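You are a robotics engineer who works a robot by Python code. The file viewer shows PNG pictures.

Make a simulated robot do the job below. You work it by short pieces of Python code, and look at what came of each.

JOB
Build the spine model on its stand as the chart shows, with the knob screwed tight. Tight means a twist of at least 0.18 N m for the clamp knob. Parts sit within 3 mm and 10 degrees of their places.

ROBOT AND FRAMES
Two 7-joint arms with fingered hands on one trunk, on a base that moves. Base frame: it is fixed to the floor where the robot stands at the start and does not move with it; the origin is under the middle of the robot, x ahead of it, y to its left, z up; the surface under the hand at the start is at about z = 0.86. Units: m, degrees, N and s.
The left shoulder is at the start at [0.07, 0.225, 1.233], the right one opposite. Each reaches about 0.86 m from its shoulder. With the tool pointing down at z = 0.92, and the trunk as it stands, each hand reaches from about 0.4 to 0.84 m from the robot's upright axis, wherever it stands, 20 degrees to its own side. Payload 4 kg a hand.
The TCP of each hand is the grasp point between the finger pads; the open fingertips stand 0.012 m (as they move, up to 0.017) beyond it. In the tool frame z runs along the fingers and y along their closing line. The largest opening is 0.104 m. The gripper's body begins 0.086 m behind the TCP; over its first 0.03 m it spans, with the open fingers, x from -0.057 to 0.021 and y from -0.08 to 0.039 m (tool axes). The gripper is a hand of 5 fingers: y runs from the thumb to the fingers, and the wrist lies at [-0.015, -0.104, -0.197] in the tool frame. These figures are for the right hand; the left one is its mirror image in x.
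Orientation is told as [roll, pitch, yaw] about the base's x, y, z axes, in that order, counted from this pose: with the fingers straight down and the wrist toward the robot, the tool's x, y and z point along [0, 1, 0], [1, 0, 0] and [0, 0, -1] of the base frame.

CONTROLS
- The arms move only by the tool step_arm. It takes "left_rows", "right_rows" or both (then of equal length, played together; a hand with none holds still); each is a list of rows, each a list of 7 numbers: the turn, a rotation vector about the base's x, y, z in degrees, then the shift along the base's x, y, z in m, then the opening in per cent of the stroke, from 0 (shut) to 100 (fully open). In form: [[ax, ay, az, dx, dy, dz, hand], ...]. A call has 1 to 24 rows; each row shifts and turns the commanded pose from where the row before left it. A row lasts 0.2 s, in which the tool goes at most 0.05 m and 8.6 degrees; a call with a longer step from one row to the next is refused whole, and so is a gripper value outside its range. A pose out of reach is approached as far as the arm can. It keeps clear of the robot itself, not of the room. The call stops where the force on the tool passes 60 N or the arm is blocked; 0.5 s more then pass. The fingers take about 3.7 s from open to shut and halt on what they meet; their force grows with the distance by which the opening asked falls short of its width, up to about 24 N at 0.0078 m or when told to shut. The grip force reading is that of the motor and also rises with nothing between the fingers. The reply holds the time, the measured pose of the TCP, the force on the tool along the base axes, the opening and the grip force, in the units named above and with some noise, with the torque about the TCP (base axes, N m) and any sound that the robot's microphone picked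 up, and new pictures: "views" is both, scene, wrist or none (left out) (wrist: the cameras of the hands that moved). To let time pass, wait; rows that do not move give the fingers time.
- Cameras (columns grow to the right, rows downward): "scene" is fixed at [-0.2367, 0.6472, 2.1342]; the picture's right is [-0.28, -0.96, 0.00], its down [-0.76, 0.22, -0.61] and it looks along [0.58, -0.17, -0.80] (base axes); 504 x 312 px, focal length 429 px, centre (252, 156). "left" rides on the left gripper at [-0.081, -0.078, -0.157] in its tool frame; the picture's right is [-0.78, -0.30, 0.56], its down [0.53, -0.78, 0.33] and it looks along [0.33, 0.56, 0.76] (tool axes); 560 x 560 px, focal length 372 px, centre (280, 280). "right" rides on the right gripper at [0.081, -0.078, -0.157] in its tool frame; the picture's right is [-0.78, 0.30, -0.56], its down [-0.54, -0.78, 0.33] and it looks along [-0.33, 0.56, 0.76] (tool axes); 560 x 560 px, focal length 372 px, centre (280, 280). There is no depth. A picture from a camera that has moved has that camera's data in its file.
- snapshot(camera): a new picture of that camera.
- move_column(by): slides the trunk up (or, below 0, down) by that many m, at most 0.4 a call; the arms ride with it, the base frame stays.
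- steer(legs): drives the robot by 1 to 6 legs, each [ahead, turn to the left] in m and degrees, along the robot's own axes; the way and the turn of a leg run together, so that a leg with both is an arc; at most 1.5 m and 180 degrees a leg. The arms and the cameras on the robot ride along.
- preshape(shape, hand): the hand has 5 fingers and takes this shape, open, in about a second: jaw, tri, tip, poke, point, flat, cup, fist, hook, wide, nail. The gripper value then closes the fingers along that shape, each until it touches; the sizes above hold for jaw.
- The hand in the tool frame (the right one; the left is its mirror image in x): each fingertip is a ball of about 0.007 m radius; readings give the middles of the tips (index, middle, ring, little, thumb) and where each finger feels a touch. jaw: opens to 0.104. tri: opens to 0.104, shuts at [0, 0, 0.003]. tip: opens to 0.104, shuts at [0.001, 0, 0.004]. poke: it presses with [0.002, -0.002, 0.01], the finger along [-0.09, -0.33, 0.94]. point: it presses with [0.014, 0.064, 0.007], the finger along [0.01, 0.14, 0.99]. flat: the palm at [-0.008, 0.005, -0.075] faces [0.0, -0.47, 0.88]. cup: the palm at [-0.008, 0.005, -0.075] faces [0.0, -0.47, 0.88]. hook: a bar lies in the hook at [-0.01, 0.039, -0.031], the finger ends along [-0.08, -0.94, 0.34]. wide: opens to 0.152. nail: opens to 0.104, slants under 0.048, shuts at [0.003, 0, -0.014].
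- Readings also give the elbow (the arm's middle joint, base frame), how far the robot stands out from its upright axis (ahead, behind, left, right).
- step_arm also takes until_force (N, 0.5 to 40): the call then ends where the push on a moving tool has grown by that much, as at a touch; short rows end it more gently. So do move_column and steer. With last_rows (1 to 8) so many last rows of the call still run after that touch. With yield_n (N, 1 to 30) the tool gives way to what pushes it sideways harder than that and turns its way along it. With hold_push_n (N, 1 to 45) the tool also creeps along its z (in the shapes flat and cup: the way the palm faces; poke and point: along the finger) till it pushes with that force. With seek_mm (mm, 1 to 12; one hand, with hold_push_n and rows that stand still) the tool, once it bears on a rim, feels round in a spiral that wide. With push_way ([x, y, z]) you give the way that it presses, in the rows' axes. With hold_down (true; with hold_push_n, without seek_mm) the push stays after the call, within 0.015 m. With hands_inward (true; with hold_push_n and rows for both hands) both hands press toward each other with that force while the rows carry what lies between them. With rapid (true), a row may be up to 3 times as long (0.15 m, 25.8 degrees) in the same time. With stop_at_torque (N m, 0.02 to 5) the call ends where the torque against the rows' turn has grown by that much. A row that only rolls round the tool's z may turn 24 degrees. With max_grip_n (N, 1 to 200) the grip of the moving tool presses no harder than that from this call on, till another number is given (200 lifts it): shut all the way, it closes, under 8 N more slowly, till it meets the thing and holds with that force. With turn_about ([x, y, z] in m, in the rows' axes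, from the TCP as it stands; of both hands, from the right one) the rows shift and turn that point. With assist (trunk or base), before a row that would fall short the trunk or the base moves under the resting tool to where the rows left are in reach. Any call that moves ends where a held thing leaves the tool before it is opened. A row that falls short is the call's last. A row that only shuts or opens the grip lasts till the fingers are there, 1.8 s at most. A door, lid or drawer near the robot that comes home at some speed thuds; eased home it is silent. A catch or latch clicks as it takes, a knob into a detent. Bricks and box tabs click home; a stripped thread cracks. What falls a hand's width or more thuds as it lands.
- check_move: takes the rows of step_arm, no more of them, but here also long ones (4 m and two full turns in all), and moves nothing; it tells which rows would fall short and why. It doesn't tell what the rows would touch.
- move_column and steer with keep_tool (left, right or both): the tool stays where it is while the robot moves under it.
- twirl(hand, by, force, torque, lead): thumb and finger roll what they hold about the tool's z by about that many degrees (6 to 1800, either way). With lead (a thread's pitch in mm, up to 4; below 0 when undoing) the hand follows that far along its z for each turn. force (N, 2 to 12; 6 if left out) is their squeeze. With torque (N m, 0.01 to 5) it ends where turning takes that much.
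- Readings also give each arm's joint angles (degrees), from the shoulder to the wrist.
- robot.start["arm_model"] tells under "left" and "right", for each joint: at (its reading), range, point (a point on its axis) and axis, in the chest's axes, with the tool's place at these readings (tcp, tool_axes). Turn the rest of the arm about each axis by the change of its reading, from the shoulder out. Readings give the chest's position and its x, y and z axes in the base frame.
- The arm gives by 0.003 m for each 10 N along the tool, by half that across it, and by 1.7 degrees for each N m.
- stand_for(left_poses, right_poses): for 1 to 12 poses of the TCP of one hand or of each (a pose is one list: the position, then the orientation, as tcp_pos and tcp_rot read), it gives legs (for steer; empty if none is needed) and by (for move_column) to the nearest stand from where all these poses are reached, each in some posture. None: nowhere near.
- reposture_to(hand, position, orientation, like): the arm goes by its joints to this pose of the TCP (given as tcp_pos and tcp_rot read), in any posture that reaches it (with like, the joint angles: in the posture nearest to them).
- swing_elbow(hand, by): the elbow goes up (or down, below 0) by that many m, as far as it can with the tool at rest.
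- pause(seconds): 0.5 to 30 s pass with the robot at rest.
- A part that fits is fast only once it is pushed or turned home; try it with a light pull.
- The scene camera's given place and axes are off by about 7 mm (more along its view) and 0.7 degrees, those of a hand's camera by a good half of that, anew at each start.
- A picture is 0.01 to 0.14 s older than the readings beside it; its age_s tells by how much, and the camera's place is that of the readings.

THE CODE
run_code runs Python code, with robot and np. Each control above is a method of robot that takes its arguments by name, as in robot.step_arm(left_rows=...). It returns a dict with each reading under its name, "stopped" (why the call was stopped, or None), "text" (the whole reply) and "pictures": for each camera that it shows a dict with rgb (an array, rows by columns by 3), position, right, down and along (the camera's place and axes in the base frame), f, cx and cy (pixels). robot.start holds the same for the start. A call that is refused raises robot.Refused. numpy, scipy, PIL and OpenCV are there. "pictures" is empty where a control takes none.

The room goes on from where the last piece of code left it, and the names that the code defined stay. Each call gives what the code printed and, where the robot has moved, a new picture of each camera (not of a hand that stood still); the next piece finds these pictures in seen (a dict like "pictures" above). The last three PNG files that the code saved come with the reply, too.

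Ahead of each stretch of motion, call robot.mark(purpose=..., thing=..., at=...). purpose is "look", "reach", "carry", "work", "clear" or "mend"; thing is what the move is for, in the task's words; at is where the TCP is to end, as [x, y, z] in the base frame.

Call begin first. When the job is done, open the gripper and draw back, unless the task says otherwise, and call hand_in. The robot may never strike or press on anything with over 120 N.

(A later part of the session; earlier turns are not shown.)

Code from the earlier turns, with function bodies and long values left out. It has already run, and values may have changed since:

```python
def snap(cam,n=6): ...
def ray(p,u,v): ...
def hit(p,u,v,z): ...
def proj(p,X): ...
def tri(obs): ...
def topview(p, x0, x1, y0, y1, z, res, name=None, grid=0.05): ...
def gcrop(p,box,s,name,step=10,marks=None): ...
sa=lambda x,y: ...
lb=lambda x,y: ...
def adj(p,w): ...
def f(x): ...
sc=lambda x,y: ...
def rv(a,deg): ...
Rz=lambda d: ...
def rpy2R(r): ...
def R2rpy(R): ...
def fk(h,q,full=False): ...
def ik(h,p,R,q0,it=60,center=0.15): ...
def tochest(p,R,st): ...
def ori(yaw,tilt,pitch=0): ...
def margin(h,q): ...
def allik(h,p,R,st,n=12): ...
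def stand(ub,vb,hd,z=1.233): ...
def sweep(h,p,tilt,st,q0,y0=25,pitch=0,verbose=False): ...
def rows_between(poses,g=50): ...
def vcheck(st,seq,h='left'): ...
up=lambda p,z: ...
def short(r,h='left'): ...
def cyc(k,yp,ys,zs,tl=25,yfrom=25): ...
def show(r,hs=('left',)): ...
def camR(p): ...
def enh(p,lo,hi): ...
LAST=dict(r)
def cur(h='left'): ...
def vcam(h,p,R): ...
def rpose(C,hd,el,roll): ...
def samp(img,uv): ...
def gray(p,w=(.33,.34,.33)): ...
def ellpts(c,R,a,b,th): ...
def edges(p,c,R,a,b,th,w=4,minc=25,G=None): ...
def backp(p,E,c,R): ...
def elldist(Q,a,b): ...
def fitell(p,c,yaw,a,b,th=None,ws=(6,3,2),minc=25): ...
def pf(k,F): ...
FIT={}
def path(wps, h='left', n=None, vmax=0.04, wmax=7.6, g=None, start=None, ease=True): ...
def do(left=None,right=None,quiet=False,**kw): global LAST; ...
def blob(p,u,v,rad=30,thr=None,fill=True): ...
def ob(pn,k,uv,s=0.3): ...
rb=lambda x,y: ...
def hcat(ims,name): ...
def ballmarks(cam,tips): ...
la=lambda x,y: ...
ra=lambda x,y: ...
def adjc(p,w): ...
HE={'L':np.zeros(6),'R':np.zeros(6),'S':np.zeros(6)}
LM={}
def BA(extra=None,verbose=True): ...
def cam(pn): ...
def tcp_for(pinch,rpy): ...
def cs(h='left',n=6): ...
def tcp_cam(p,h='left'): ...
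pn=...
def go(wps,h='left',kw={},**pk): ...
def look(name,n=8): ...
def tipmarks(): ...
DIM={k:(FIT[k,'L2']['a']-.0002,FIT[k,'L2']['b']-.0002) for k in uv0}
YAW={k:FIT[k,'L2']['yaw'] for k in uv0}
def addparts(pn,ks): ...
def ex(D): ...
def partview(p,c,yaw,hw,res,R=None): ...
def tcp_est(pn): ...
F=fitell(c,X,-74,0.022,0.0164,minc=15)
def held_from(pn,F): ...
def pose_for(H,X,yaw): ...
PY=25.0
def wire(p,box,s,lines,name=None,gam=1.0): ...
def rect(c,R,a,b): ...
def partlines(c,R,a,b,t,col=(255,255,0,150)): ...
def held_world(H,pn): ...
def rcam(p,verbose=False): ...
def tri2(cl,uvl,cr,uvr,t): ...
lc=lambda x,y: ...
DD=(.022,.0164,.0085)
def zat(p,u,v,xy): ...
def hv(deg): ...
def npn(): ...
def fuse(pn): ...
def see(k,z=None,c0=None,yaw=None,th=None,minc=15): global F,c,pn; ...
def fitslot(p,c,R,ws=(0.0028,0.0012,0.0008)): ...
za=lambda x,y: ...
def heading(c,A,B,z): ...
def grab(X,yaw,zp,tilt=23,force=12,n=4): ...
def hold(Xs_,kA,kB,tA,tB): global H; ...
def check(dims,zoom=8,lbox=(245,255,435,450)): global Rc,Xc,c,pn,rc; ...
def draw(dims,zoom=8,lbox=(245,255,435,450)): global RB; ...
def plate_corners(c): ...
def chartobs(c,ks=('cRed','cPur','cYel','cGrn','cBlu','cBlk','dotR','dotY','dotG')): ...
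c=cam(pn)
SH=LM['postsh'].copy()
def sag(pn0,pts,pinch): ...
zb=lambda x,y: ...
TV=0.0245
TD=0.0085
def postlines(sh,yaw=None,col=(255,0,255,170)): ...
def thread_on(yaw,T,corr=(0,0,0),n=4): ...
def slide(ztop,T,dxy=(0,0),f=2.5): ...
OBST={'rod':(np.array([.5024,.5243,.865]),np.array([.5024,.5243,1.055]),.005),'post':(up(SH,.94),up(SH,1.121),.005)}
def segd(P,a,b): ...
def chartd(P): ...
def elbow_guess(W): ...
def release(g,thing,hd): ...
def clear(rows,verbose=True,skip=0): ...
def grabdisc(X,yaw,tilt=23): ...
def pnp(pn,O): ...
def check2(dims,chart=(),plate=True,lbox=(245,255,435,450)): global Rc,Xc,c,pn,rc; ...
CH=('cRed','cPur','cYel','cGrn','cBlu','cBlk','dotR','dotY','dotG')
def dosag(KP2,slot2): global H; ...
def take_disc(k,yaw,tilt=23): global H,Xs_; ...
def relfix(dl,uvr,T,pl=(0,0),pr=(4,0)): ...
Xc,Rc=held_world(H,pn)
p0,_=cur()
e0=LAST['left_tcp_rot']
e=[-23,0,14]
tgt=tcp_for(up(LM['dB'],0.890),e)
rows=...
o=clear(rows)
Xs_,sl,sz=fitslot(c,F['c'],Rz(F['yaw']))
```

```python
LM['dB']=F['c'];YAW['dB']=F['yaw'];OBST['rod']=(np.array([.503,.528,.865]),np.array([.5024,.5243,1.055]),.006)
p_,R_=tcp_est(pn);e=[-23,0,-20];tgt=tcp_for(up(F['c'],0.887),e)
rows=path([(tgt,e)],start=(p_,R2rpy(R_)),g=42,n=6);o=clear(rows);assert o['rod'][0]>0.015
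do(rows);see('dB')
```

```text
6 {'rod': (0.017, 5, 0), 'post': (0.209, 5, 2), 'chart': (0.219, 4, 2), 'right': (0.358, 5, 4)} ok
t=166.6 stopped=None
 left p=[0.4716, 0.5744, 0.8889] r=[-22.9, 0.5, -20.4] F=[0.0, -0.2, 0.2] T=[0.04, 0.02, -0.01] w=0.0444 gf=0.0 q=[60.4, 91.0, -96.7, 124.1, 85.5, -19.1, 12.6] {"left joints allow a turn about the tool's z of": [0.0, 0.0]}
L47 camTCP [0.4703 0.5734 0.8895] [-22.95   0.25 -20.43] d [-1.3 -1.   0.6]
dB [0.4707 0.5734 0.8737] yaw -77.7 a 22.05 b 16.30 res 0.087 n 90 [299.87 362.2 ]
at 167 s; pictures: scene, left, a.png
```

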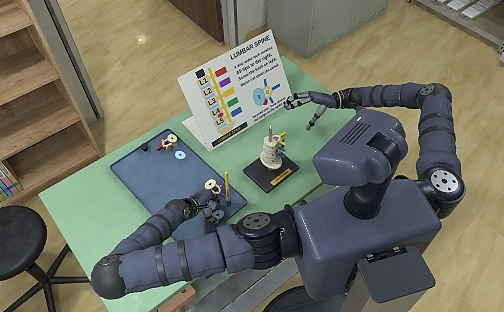

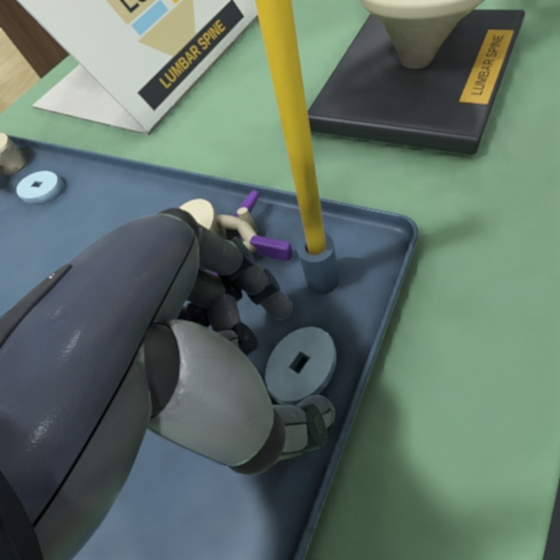

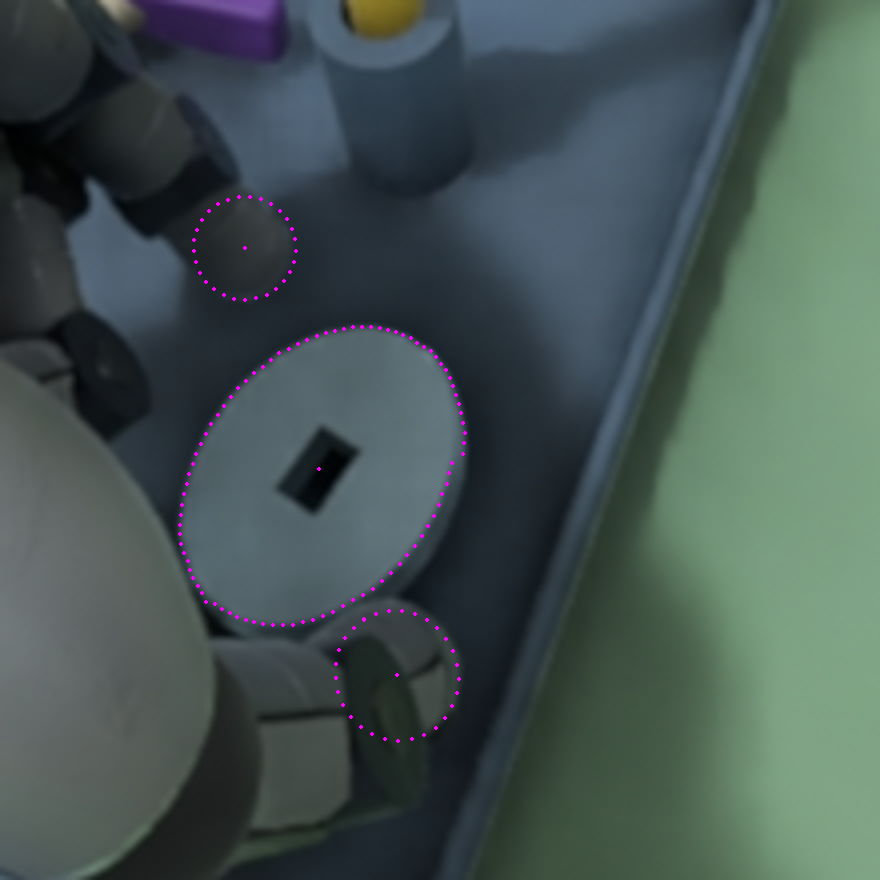

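```python
LM['dB']=F['c'];YAW['dB']=-76
ok=grabdisc(F['c'],-20.4)
see('dB');Xs_,sl,sz=fitslot(c,F['c'],Rz(F['yaw']));print(Xs_,sl,sz)
partview(c,Xs_,F['yaw'],0.028,0.00007).save('b.png')
```

```text
ok
t=168.9 stopped=stopped in row 9 (left hand): the force on the tool changed by as much as was asked; the commanded pose now lies on the row's line, as far along as the tool got
 left p=[0.4715, 0.5732, 0.8773] r=[-22.8, 0.0, -20.5] F=[-1.1, -0.5, 0.5] T=[-0.02, 0.05, -0.01] w=0.0444 gf=0.1 q=[59.1, 89.8, -97.5, 122.7, 84.4, -16.9, 12.6] {'left_touch': [None, None, None, None, [0.0043, -0.0322, 0.0109]], "left joints allow a turn about the tool's z of": [0.0, 0.0], 'stopped in row 9 (left hand)': "the force on the tool changed by as much as was asked; the commanded pose now lies on the row's line, as far along as the tool got"}
t=170.5 stopped=None
 left p=[0.4708, 0.5749, 0.8774] r=[-22.8, -0.1, -20.5] F=[0.1, -0.2, 0.7] T=[0.01, -0.01, -0.03] w=0.0343 gf=3.3 q=[59.1, 90.0, -97.6, 122.8, 84.3, -16.7, 12.5] {'left_mean force': [-0.19, 0.06, 0.7], 'left_touch': [[0.0004, 0.0184, 0.0044], None, None, None, [0.0011, -0.0179, 0.0035]], 'right_mean force': [-0.05, -0.1, 0.16], "left joints allow a turn about the tool's z of": [0.0, 0.0]}
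L48 camTCP [0.4703 0.5756 0.877 ] [-22.84  -0.15 -20.44] d [-0.5  0.7 -0.4]
dB [0.4703 0.5744 0.8737] yaw -79.9 a 21.96 b 16.31 res 0.129 n 76 [296.39 354.25]
[0.4703 0.5747 0.8737] 2.387706560728346 (np.float64(10.488893598579422), np.float64(6.397985753475319))
at 171 s; pictures: scene, left, a.png, b.png
```

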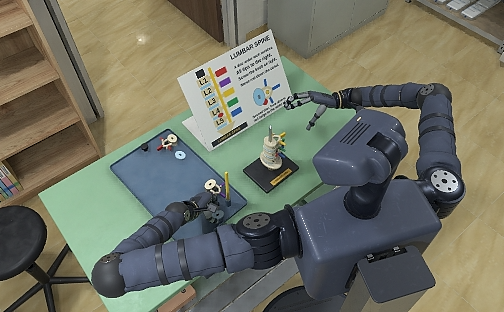

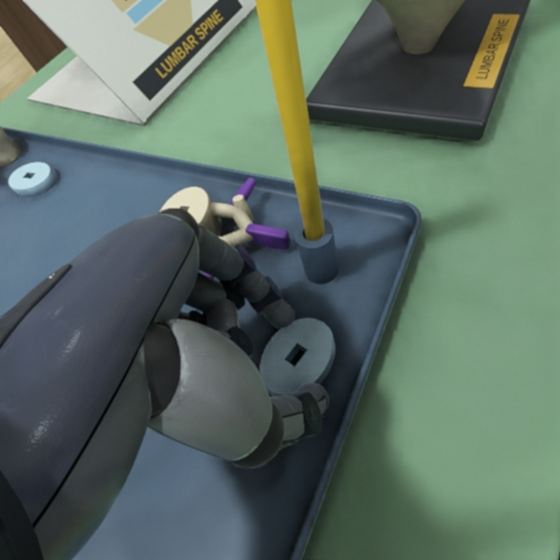

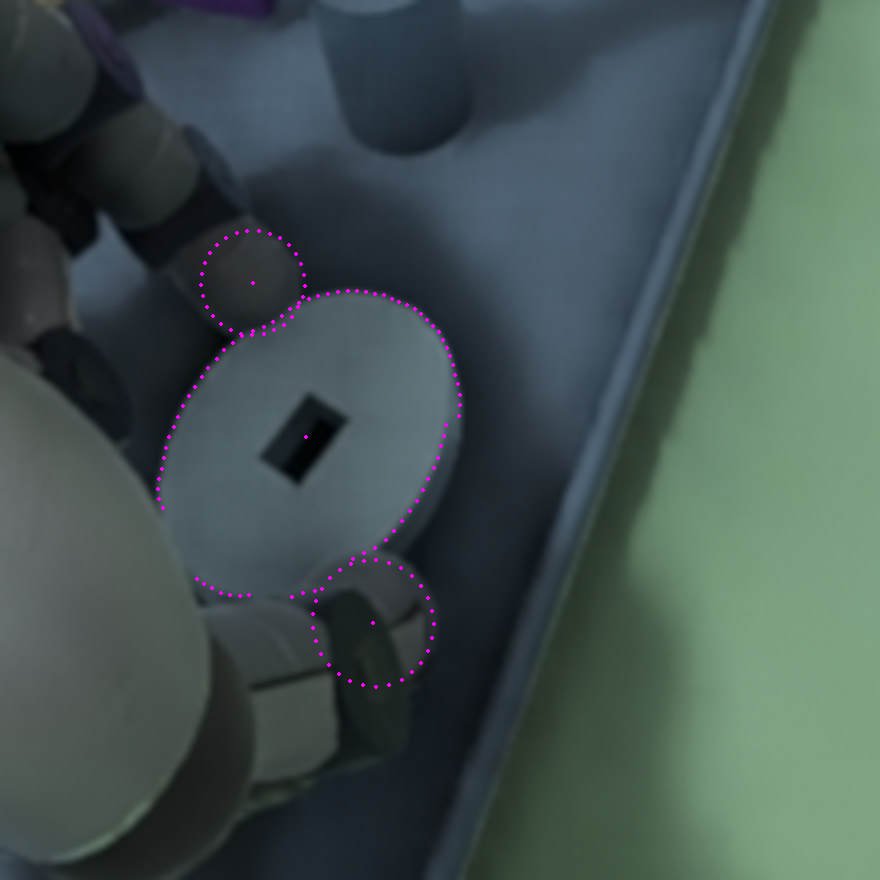

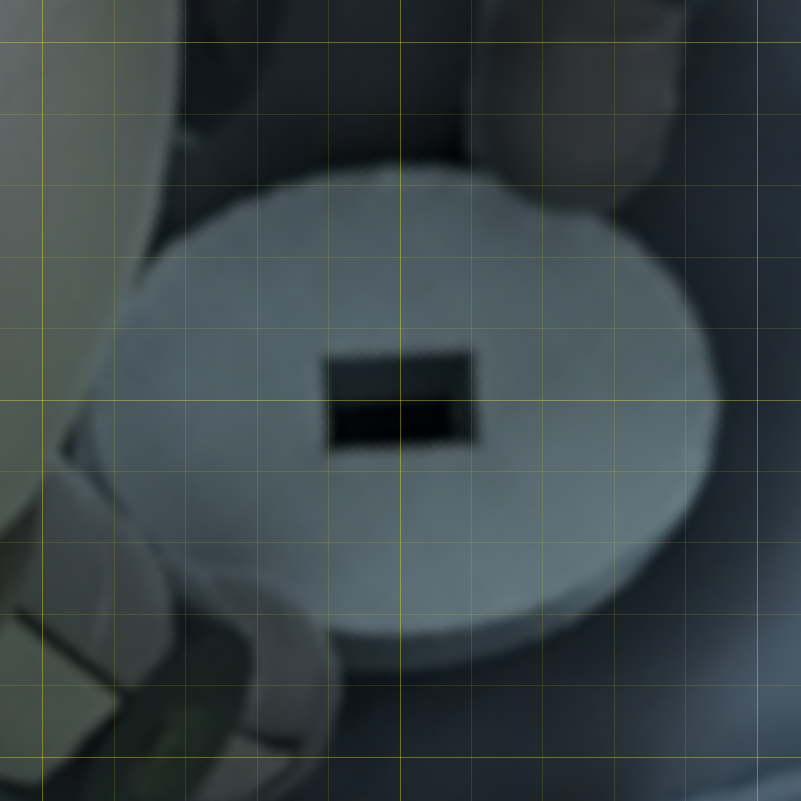

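```python
H=held_from(pn,dict(c=Xs_,yaw=-77.5));print(H['c'])
pt,e=pose_for(H,SH+0.04*hv(24)+[0,0,0.0124+0.009+TD],PY-180);print(pt,e,proj(adjc(vcam('left',pt,rpy2R(e)),HE['L']),SH))
p0,_=cur()
rows=path([(p0+[0.004,0.012,0.04],[-23,0,-20]),([0.535,0.63,1.04],[-23,0,-32]),([0.60,0.565,1.135],[-23,0,-58]),([0.63,0.44,1.148],[-23,0,-87]),(pt,e)],vmax=0.034)
o=clear(rows);assert o['rod'][0]>0.015 and short(robot.check_move(left_rows=rows))=='ok'
p2,_=pose_for(H,up(SH,1.049),PY-180);o2=clear(rows+[[0,0,0,*(up(p2,pt[2])-pt),0],[0,0,0,0,0,p2[2]-pt[2],0]],skip=len(rows))
assert o2['right'][0]>0.02
robot.mark(purpose='carry',thing='fourth disc',at=[0.591,0.355,1.053])
do(rows);check2(DD)
```

```text
[0.0007 0.0003 0.0039]
[0.6284 0.3718 1.1423] [-22.8423  -0.1506 -97.9365] [346.0536 319.9738]
18 {'rod': (0.019, 0, 0), 'post': (0.026, 17, 0), 'chart': (0.194, 11, 8), 'right': (0.113, 17, 0)} ok
20 {'rod': (0.135, 19, 25), 'post': (0.012, 19, 9), 'chart': (0.203, 19, 18), 'right': (0.065, 19, 8)} ok
t=174.6 stopped=None
 left p=[0.6296, 0.37, 1.1415] r=[-23.1, -0.1, -97.8] F=[-0.7, 0.7, -0.4] T=[0.0, 0.0, 0.01] w=0.0328 gf=3.3 q=[91.3, 24.2, -75.2, 62.4, 126.9, -98.3, -42.9] {'left_touch': [[-0.0002, 0.0175, 0.0048], None, None, None, [0.0009, -0.0176, 0.0033]], "left joints allow a turn about the tool's z of": [30.0, -190.0]}
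L49 camTCP [0.6276 0.3711 1.142 ] [-23.1   -0.09 -97.72] d [-2.   1.1  0.5]
rcam [-0.47  1.03 -0.25] 0.1
pnp [ 0.01  0.15 -0.11 -0.21  0.18  0.35] [[-0.1, 0.2], [-7.1, -5.5], [4.8, 2.9], [0.1, -0.1]]
part-post [36.59 15.55 29.71] yaw -154.8
rbox (np.int64(123), np.int64(66), np.int64(223), np.int64(166))
at 175 s; pictures: scene, left, a.png, b.png
```

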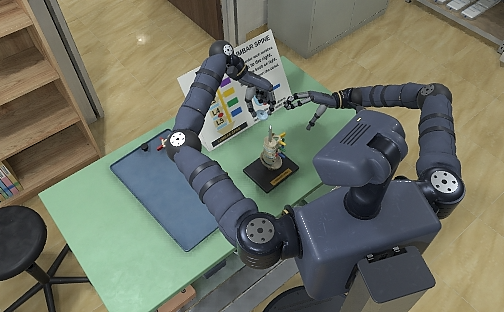

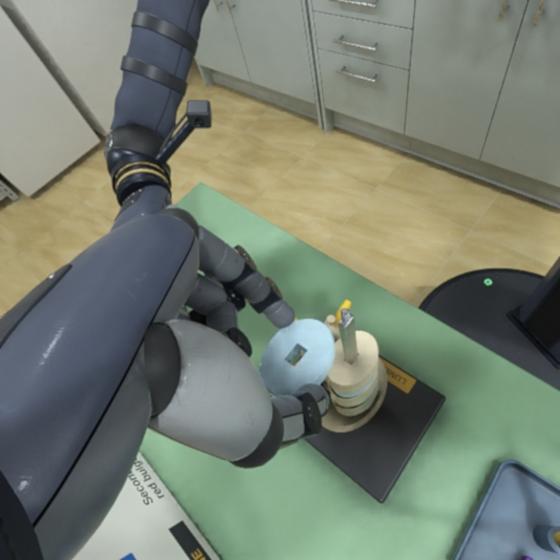

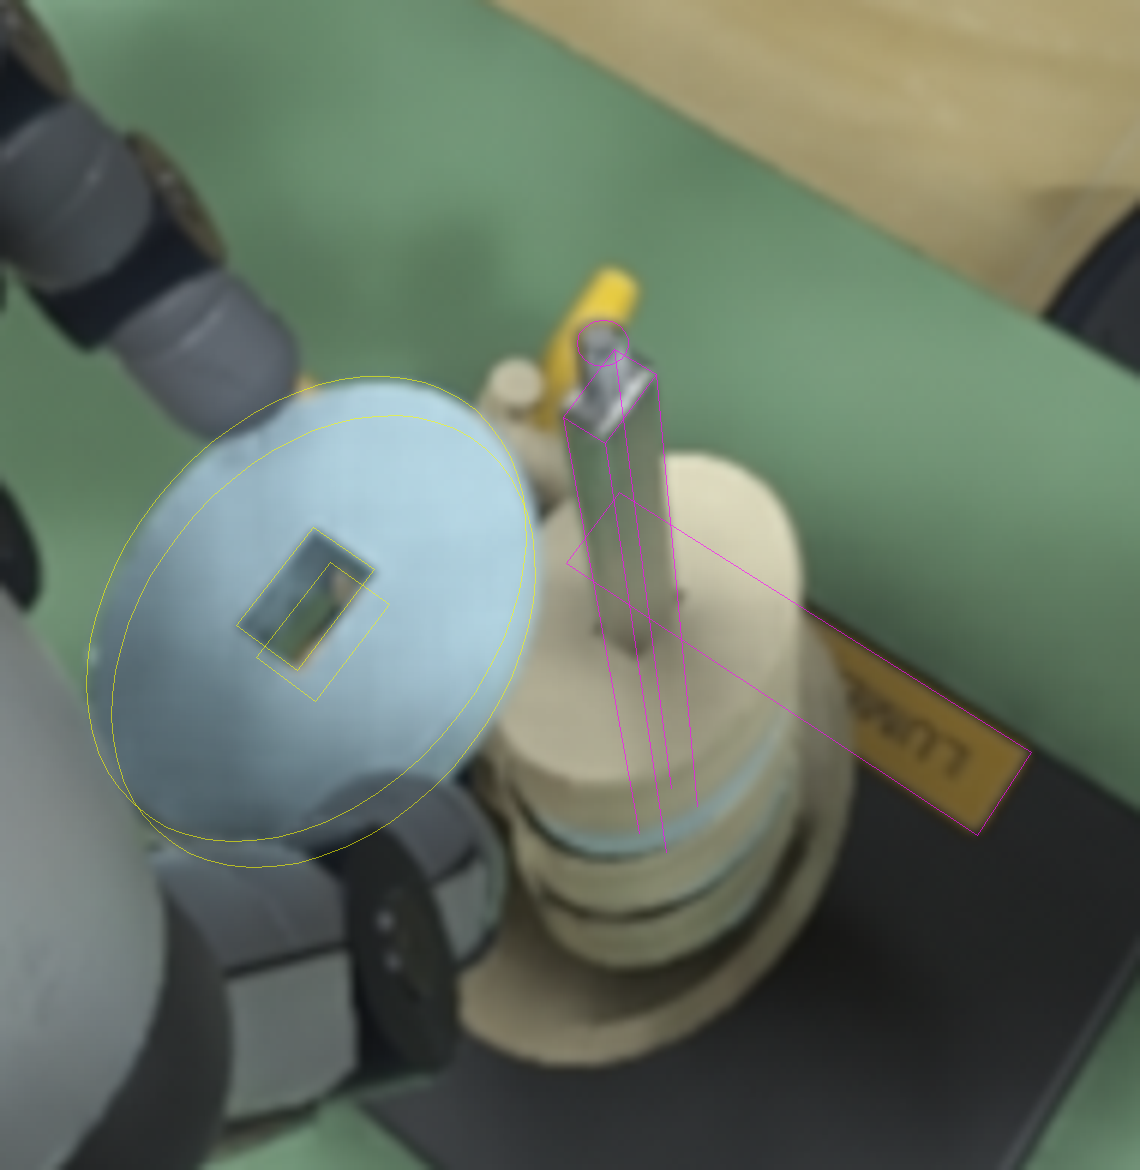

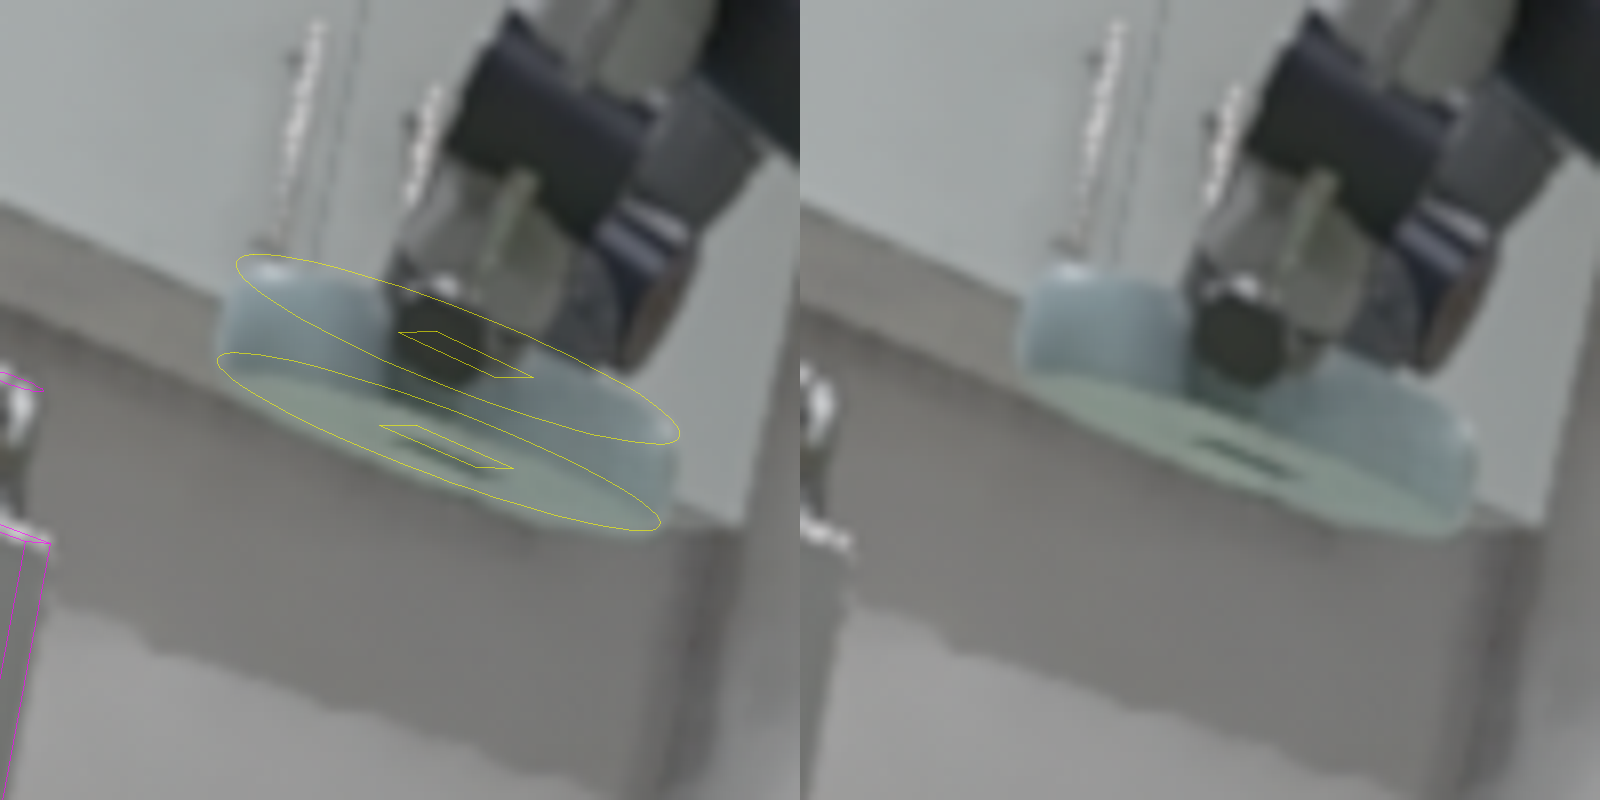

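```python
corr=relfix((1,2),(447,458),TD,(1,0))
r=thread_on(PY-180,TD,corr,n=5)
check(DD)
if Xc[2]<SH[2]+0.001 and np.linalg.norm(LAST['left_force'])<2.5:
    r=slide(1.0404,TD+0.001,f=2.5);check(DD);print(Xc)
```

```text
corr [-0.0387 -0.3594 -1.1613] [array([-0.13,  0.06]), array([-0.1 , -0.03])] [array([-0.24,  0.18]), array([-0.26, -0.14])]
[-36.5669 -15.186   -3.6445] [-22.8423  -0.1506 -97.9365]
t=176.0 stopped=None
 left p=[0.5928, 0.3537, 1.1387] r=[-22.9, 0.0, -97.6] F=[0.2, -0.5, -0.1] T=[-0.01, -0.02, 0.01] w=0.0328 gf=3.4 q=[89.5, 27.7, -74.0, 74.5, 126.9, -93.2, -36.2] {'left_touch': [[-0.0003, 0.0173, 0.0042], None, None, None, [0.0005, -0.0174, 0.0045]], "left joints allow a turn about the tool's z of": [40.0, -190.0]}
t=179.6 stopped=stopped in row 14 (left hand): the force on the tool changed by as much as was asked; the commanded pose now lies on the row's line, as far along as the tool got
 left p=[0.5932, 0.355, 1.105] r=[-22.9, 0.0, -97.6] F=[0.4, -1.3, 0.2] T=[-0.01, -0.03, -0.02] w=0.0312 gf=5.1 q=[86.2, 28.4, -75.3, 75.9, 125.0, -90.6, -38.2] {'left_touch': [[-0.001, 0.0185, 0.0042], None, None, None, [0.0016, -0.0184, 0.0055]], "left joints allow a turn about the tool's z of": [40.0, -200.0], 'stopped in row 14 (left hand)': "the force on the tool changed by as much as was asked; the commanded pose now lies on the row's line, as far along as the tool got"}
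L50 camTCP [0.5918 0.355  1.106 ] [-23.02  -0.02 -97.68] d [-1.4 -0.   1. ]
rcam [-0.86  1.   -0.02] 0.1
part-post [ 0.41 -0.18 -6.59] yaw -154.74
rbox (np.int64(62), np.int64(98), np.int64(162), np.int64(198))
dz 0.05202582989117244
t=183.4 stopped=stopped in row 12 (left hand): the force on the tool changed by as much as was asked; the commanded pose now lies on the row's line, as far along as the tool got
 left p=[0.5932, 0.3542, 1.0525] r=[-22.8, 0.0, -97.8] F=[1.0, 0.2, 2.1] T=[0.03, 0.01, -0.05] w=0.0316 gf=4.2 q=[80.8, 28.7, -76.0, 76.5, 121.5, -87.5, -41.3] {'left_touch': [[-0.0003, 0.0195, 0.0036], None, None, None, [0.0018, -0.0173, 0.0032]], "left joints allow a turn about the tool's z of": [50.0, -210.0], 'stopped in row 12 (left hand)': "the force on the tool changed by as much as was asked; the commanded pose now lies on the row's line, as far along as the tool got"}
L51 camTCP [0.5912 0.3553 1.0528] [-23.01  -0.14 -97.75] d [-2.   1.1  0.3]
rcam [-0.35  0.37  0.03] 0.06
part-post [  0.13  -0.47 -59.38] yaw -154.81
rbox (np.int64(49), np.int64(173), np.int64(149), np.int64(273))
[0.5911 0.3549 1.0491]
at 183 s; pictures: scene, left, a.png, b.png
```

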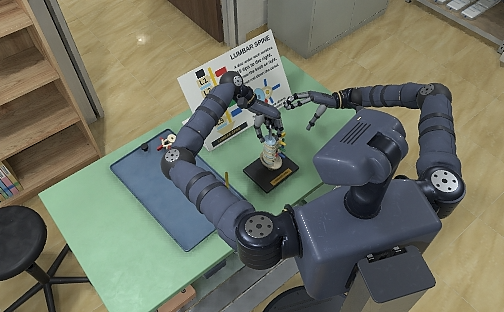

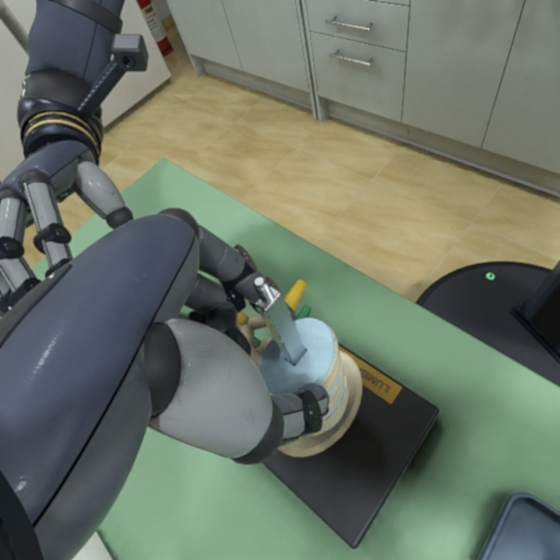

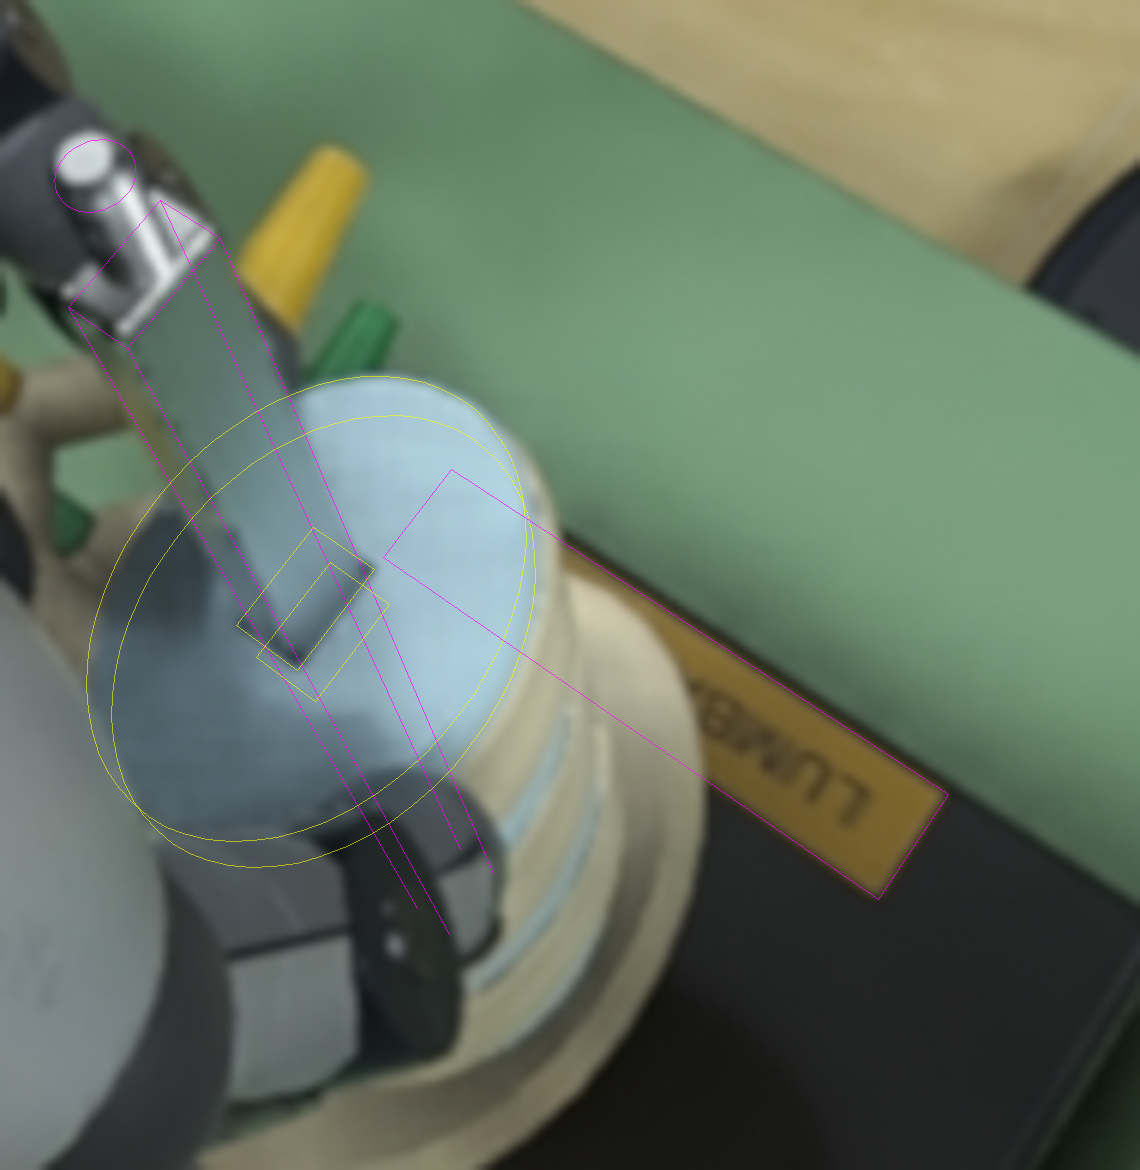

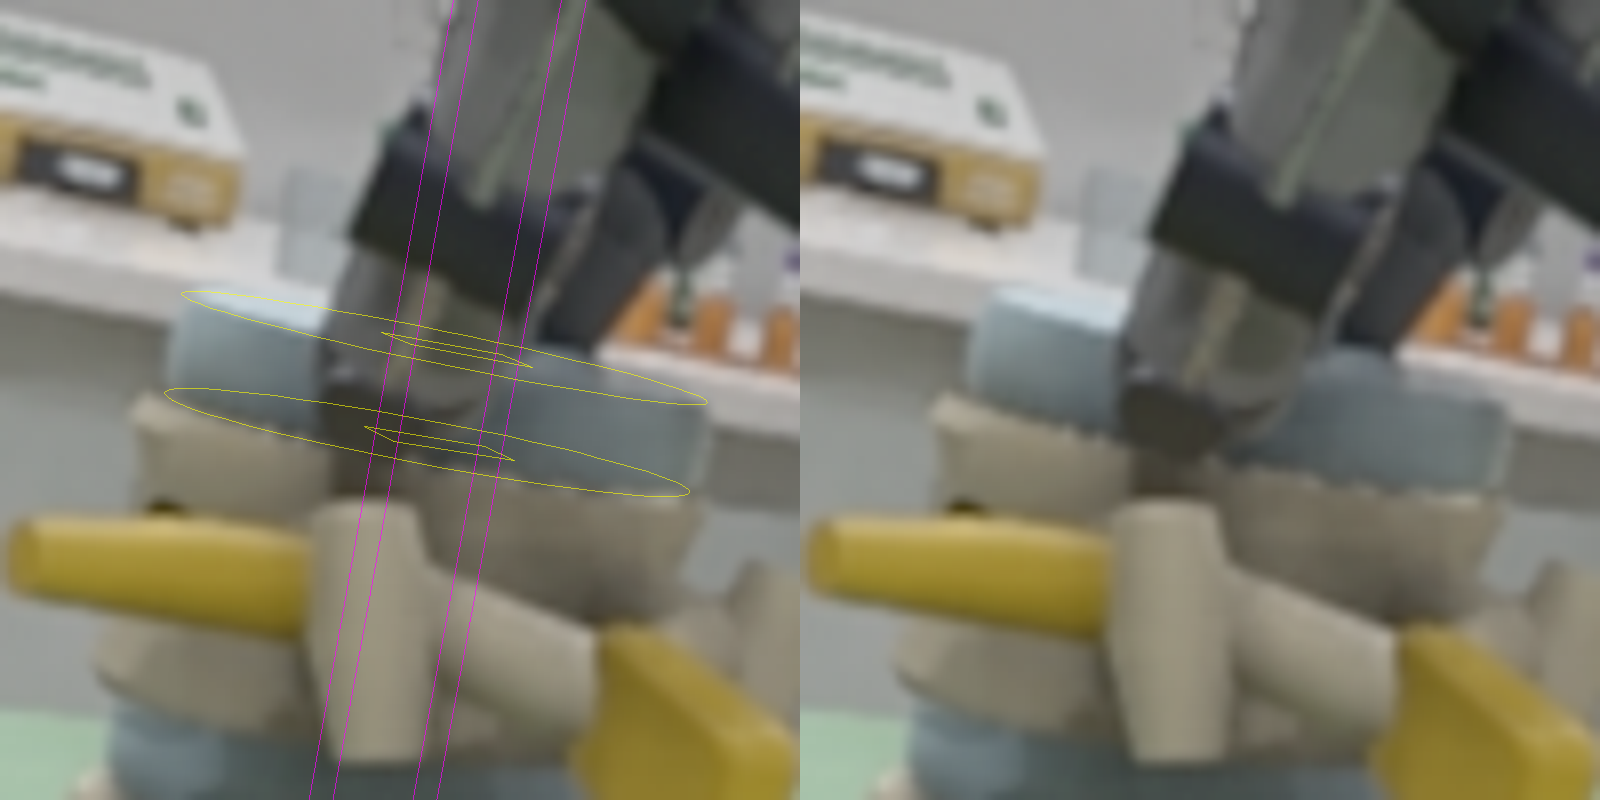

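```python
p0,_=cur();e0=LAST['left_tcp_rot']
LM['L2']=hit(cam('L5'),*FIT['L2','L5']['uv'],0.8898);YAW['L2']=-55.5;print(LM['L2'])
e=[-23,0,-55.5];tgt=tcp_for(up(LM['L2'],0.905),e)
rows=path([(p0+0.017*hv(-8)+[0,0,0.016],e0),(p0+0.045*hv(8)+[0,0,0.03],[-23,0,-94]),([0.648,0.46,1.06],[-23,0,-76]),([0.60,0.56,0.96],[-23,0,-59]),(tgt,e)],vmax=0.031,g=58)
o=clear(rows)
assert min(v[0] for v in o.values())>0.01 and o['right'][0]>0.025 and short(robot.check_move(left_rows=rows))=='ok'
release(46,'fourth disc',-8)
robot.mark(purpose='reach',thing='vertebra L2',at=[0.586,0.571,0.882])
do(rows);see('L2');Xs_,sl,sz=fitslot(c,F['c'],Rz(-55.5));print(Xs_,sl,sz)
```

```text
[0.5853 0.5703 0.8898]
14 {'rod': (0.08, 13, 1), 'post': (0.016, 0, 9), 'chart': (0.114, 13, 8), 'right': (0.06, 1, 12)} ok
t=184.9 stopped=None
 left p=[0.5926, 0.3554, 1.0517] r=[-22.8, 0.0, -97.8] F=[0.5, 0.8, 1.2] T=[-0.01, 0.03, 0.03] w=0.0474 gf=0.0 q=[80.8, 28.9, -76.0, 76.6, 121.5, -87.5, -41.3] {'left_mean force': [-0.01, 0.07, 0.54], 'right_mean force': [0.05, 0.08, 0.06], "left joints allow a turn about the tool's z of": [50.0, -210.0]}
t=188.8 stopped=None
 left p=[0.5862, 0.5722, 0.9085] r=[-22.9, -0.1, -55.5] F=[-0.3, -0.3, 0.3] T=[-0.02, 0.01, 0.02] w=0.059 gf=0.0 q=[59.6, 64.7, -74.9, 87.1, 120.5, -60.2, -41.5] {"left joints allow a turn about the tool's z of": [120.0, -210.0]}
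L52 camTCP [0.5862 0.5722 0.9074] [-23.03  -0.17 -55.63] d [-0.  -0.  -1.1]
L2 [0.5852 0.5709 0.8898] yaw -55.4 a 22.07 b 16.73 res 0.062 n 90 [301.34 362.4 ]
[0.5854 0.5709 0.8898] -0.22537067262249538 (np.float64(10.361901367766299), np.float64(6.379746669347316))
at 189 s; pictures: scene, left, a.png
```

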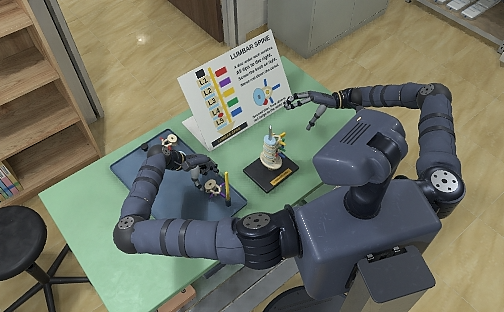

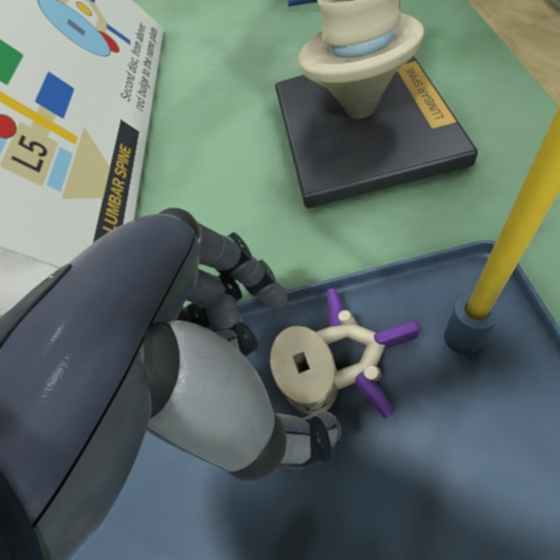

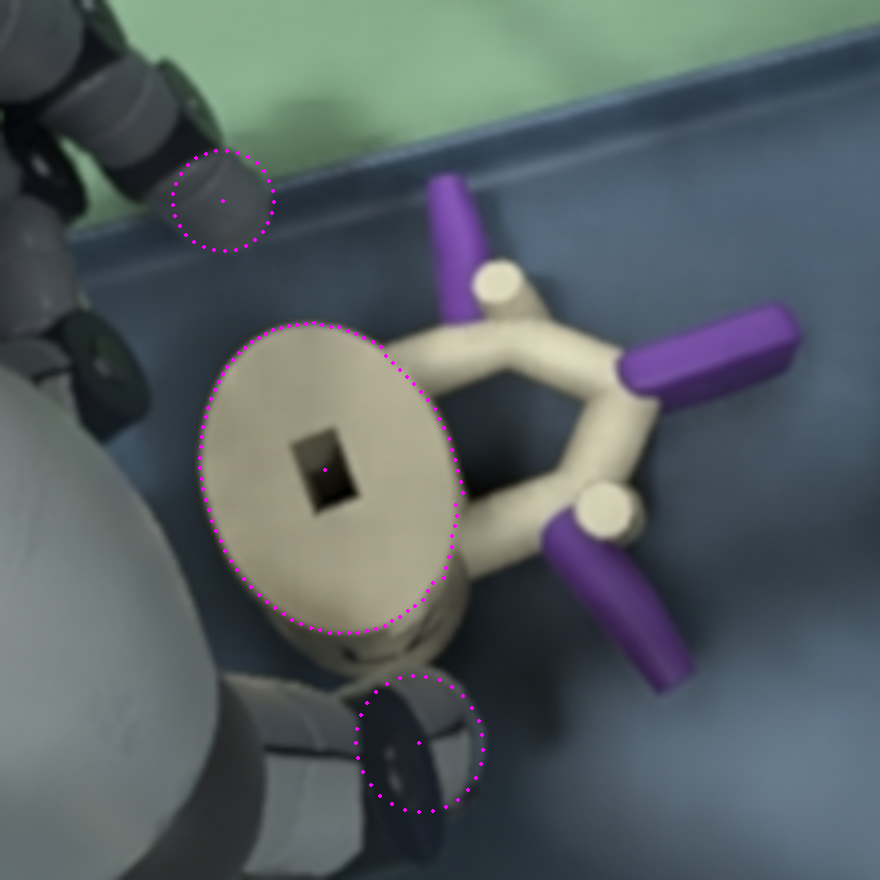

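```python
LM['L2']=Xs_;r=grab(Xs_+0.001*hv(-145.5),-55.5,0.879)
see('L2');Xs_,sl,sz=fitslot(c,F['c'],Rz(F['yaw']));print(Xs_,sl,sz)
```

```text
t=191.5 stopped=None
 left p=[0.5859, 0.5689, 0.881] r=[-22.9, -0.1, -55.5] F=[-0.7, 0.4, 0.1] T=[0.0, 0.0, 0.05] w=0.0398 gf=6.5 q=[56.8, 62.9, -75.0, 84.8, 120.3, -58.3, -44.0] {'left_mean force': [0.16, 0.28, -0.29], 'left_touch': [[0.0008, 0.0211, 0.0032], None, None, None, [0.0015, -0.0236, 0.0016]], 'right_mean force': [-0.06, -0.05, 0.08], "left joints allow a turn about the tool's z of": [120.0, -210.0]}
L53 camTCP [0.5865 0.5693 0.8823] [-22.93  -0.16 -55.66] d [0.6 0.4 1.3]
L2 [0.586  0.5702 0.8898] yaw -55.5 a 22.25 b 16.76 res 0.076 n 90 [289.55 348.91]
[0.586  0.5702 0.8898] -0.8668171568867681 (np.float64(10.513687434541435), np.float64(6.60076679892504))
at 191 s; pictures: scene, left, a.png
```

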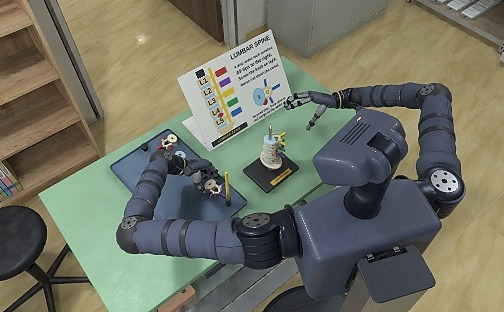

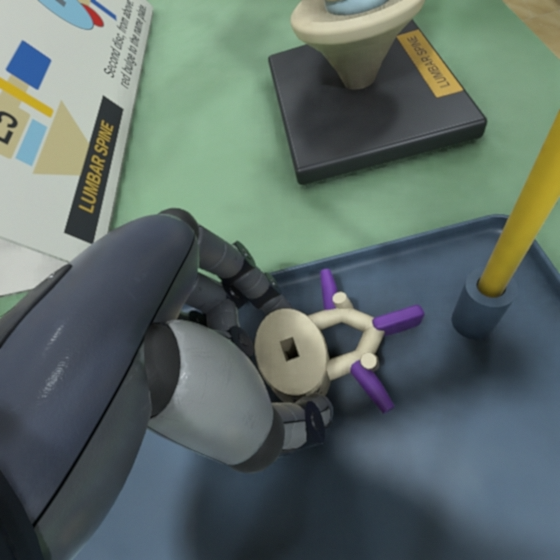

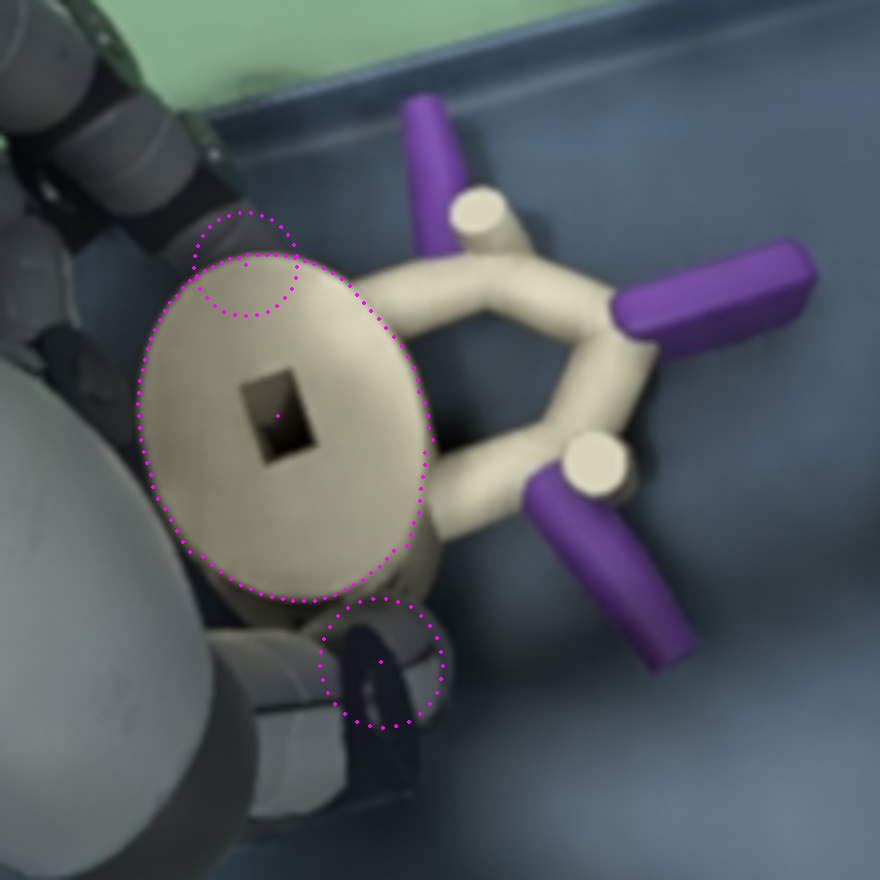

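```python
KP=[(595,464),(478,211),(674,658),(421,99),(799,260)]
hold(Xs_,*KP[:4]);H0=dict(H);pn0=pn;uvs0=proj(c,Xs_)
pt,e=pose_for(H,SH+0.028*hv(72)+[0,0,0.0124+0.008+TV],PY);print(pt,e)
p0,_=cur()
rows=path([(p0+[0.008,0.003,0.04],[-23,0,-53]),([0.628,0.555,1.08],[-23,0,-20]),([0.62,0.46,1.153],[-23,0,12]),(pt,e)],vmax=0.033,wmax=6.3)
o=clear(rows);assert o['rod'][0]>0.03 and short(robot.check_move(left_rows=rows))=='ok'
robot.mark(purpose='carry',thing='vertebra L2',at=[0.591,0.355,1.066])
do(rows,max_grip_n=13)
check2((*DIM['L2'],TV),CH)
```

```text
(np.float64(-56.23478679934154), np.float64(0.0353408767072869)) (np.float64(-56.5290805181849), np.float64(0.07889407126302726))
[-0.0025 -0.0005 -0.0074]
[0.6003 0.3817 1.1456] [-22.928   -0.1646  25.7692]
17 {'rod': (0.078, 0, 20), 'post': (0.019, 16, 1), 'chart': (0.105, 0, 8), 'right': (0.154, 16, 0)} ok
t=195.4 stopped=None
 left p=[0.6014, 0.3821, 1.1462] r=[-22.8, -0.1, 25.7] F=[-0.5, -0.5, -0.5] T=[0.0, 0.0, -0.01] w=0.0399 gf=6.0 q=[95.5, 41.8, -78.0, 126.8, 60.1, -94.4, 115.0] {'left_touch': [[0.0007, 0.0213, 0.0025], None, None, None, [0.0015, -0.0238, 0.0017]], "left joints allow a turn about the tool's z of": [260.0, -70.0]}
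L54 camTCP [0.6021 0.3832 1.1465] [-22.87  -0.22  25.67] d [0.7 1.1 0.3]
rcam [-0.6   0.96 -0.08] 0.09
pnp [ 0.18 -0.47  0.15 -0.07  0.47  0.01] [[-0.1, -0.2], [0.1, -0.2], [0.2, 0.0], [-0.2, 0.2], [-0.1, 0.1], [-0.1, 0.1], [-0.1, 0.1], [-0.1, 0.1], [-0.1, 0.1], [0.1, -0.1], [0.2, -0.2], [0.1, 0.1], [0.1, -0.1]]
part-post [10.27 27.66 46.09] yaw 24.89
rbox (np.int64(87), np.int64(56), np.int64(187), np.int64(156))
at 195 s; pictures: scene, left, a.png, b.png
```

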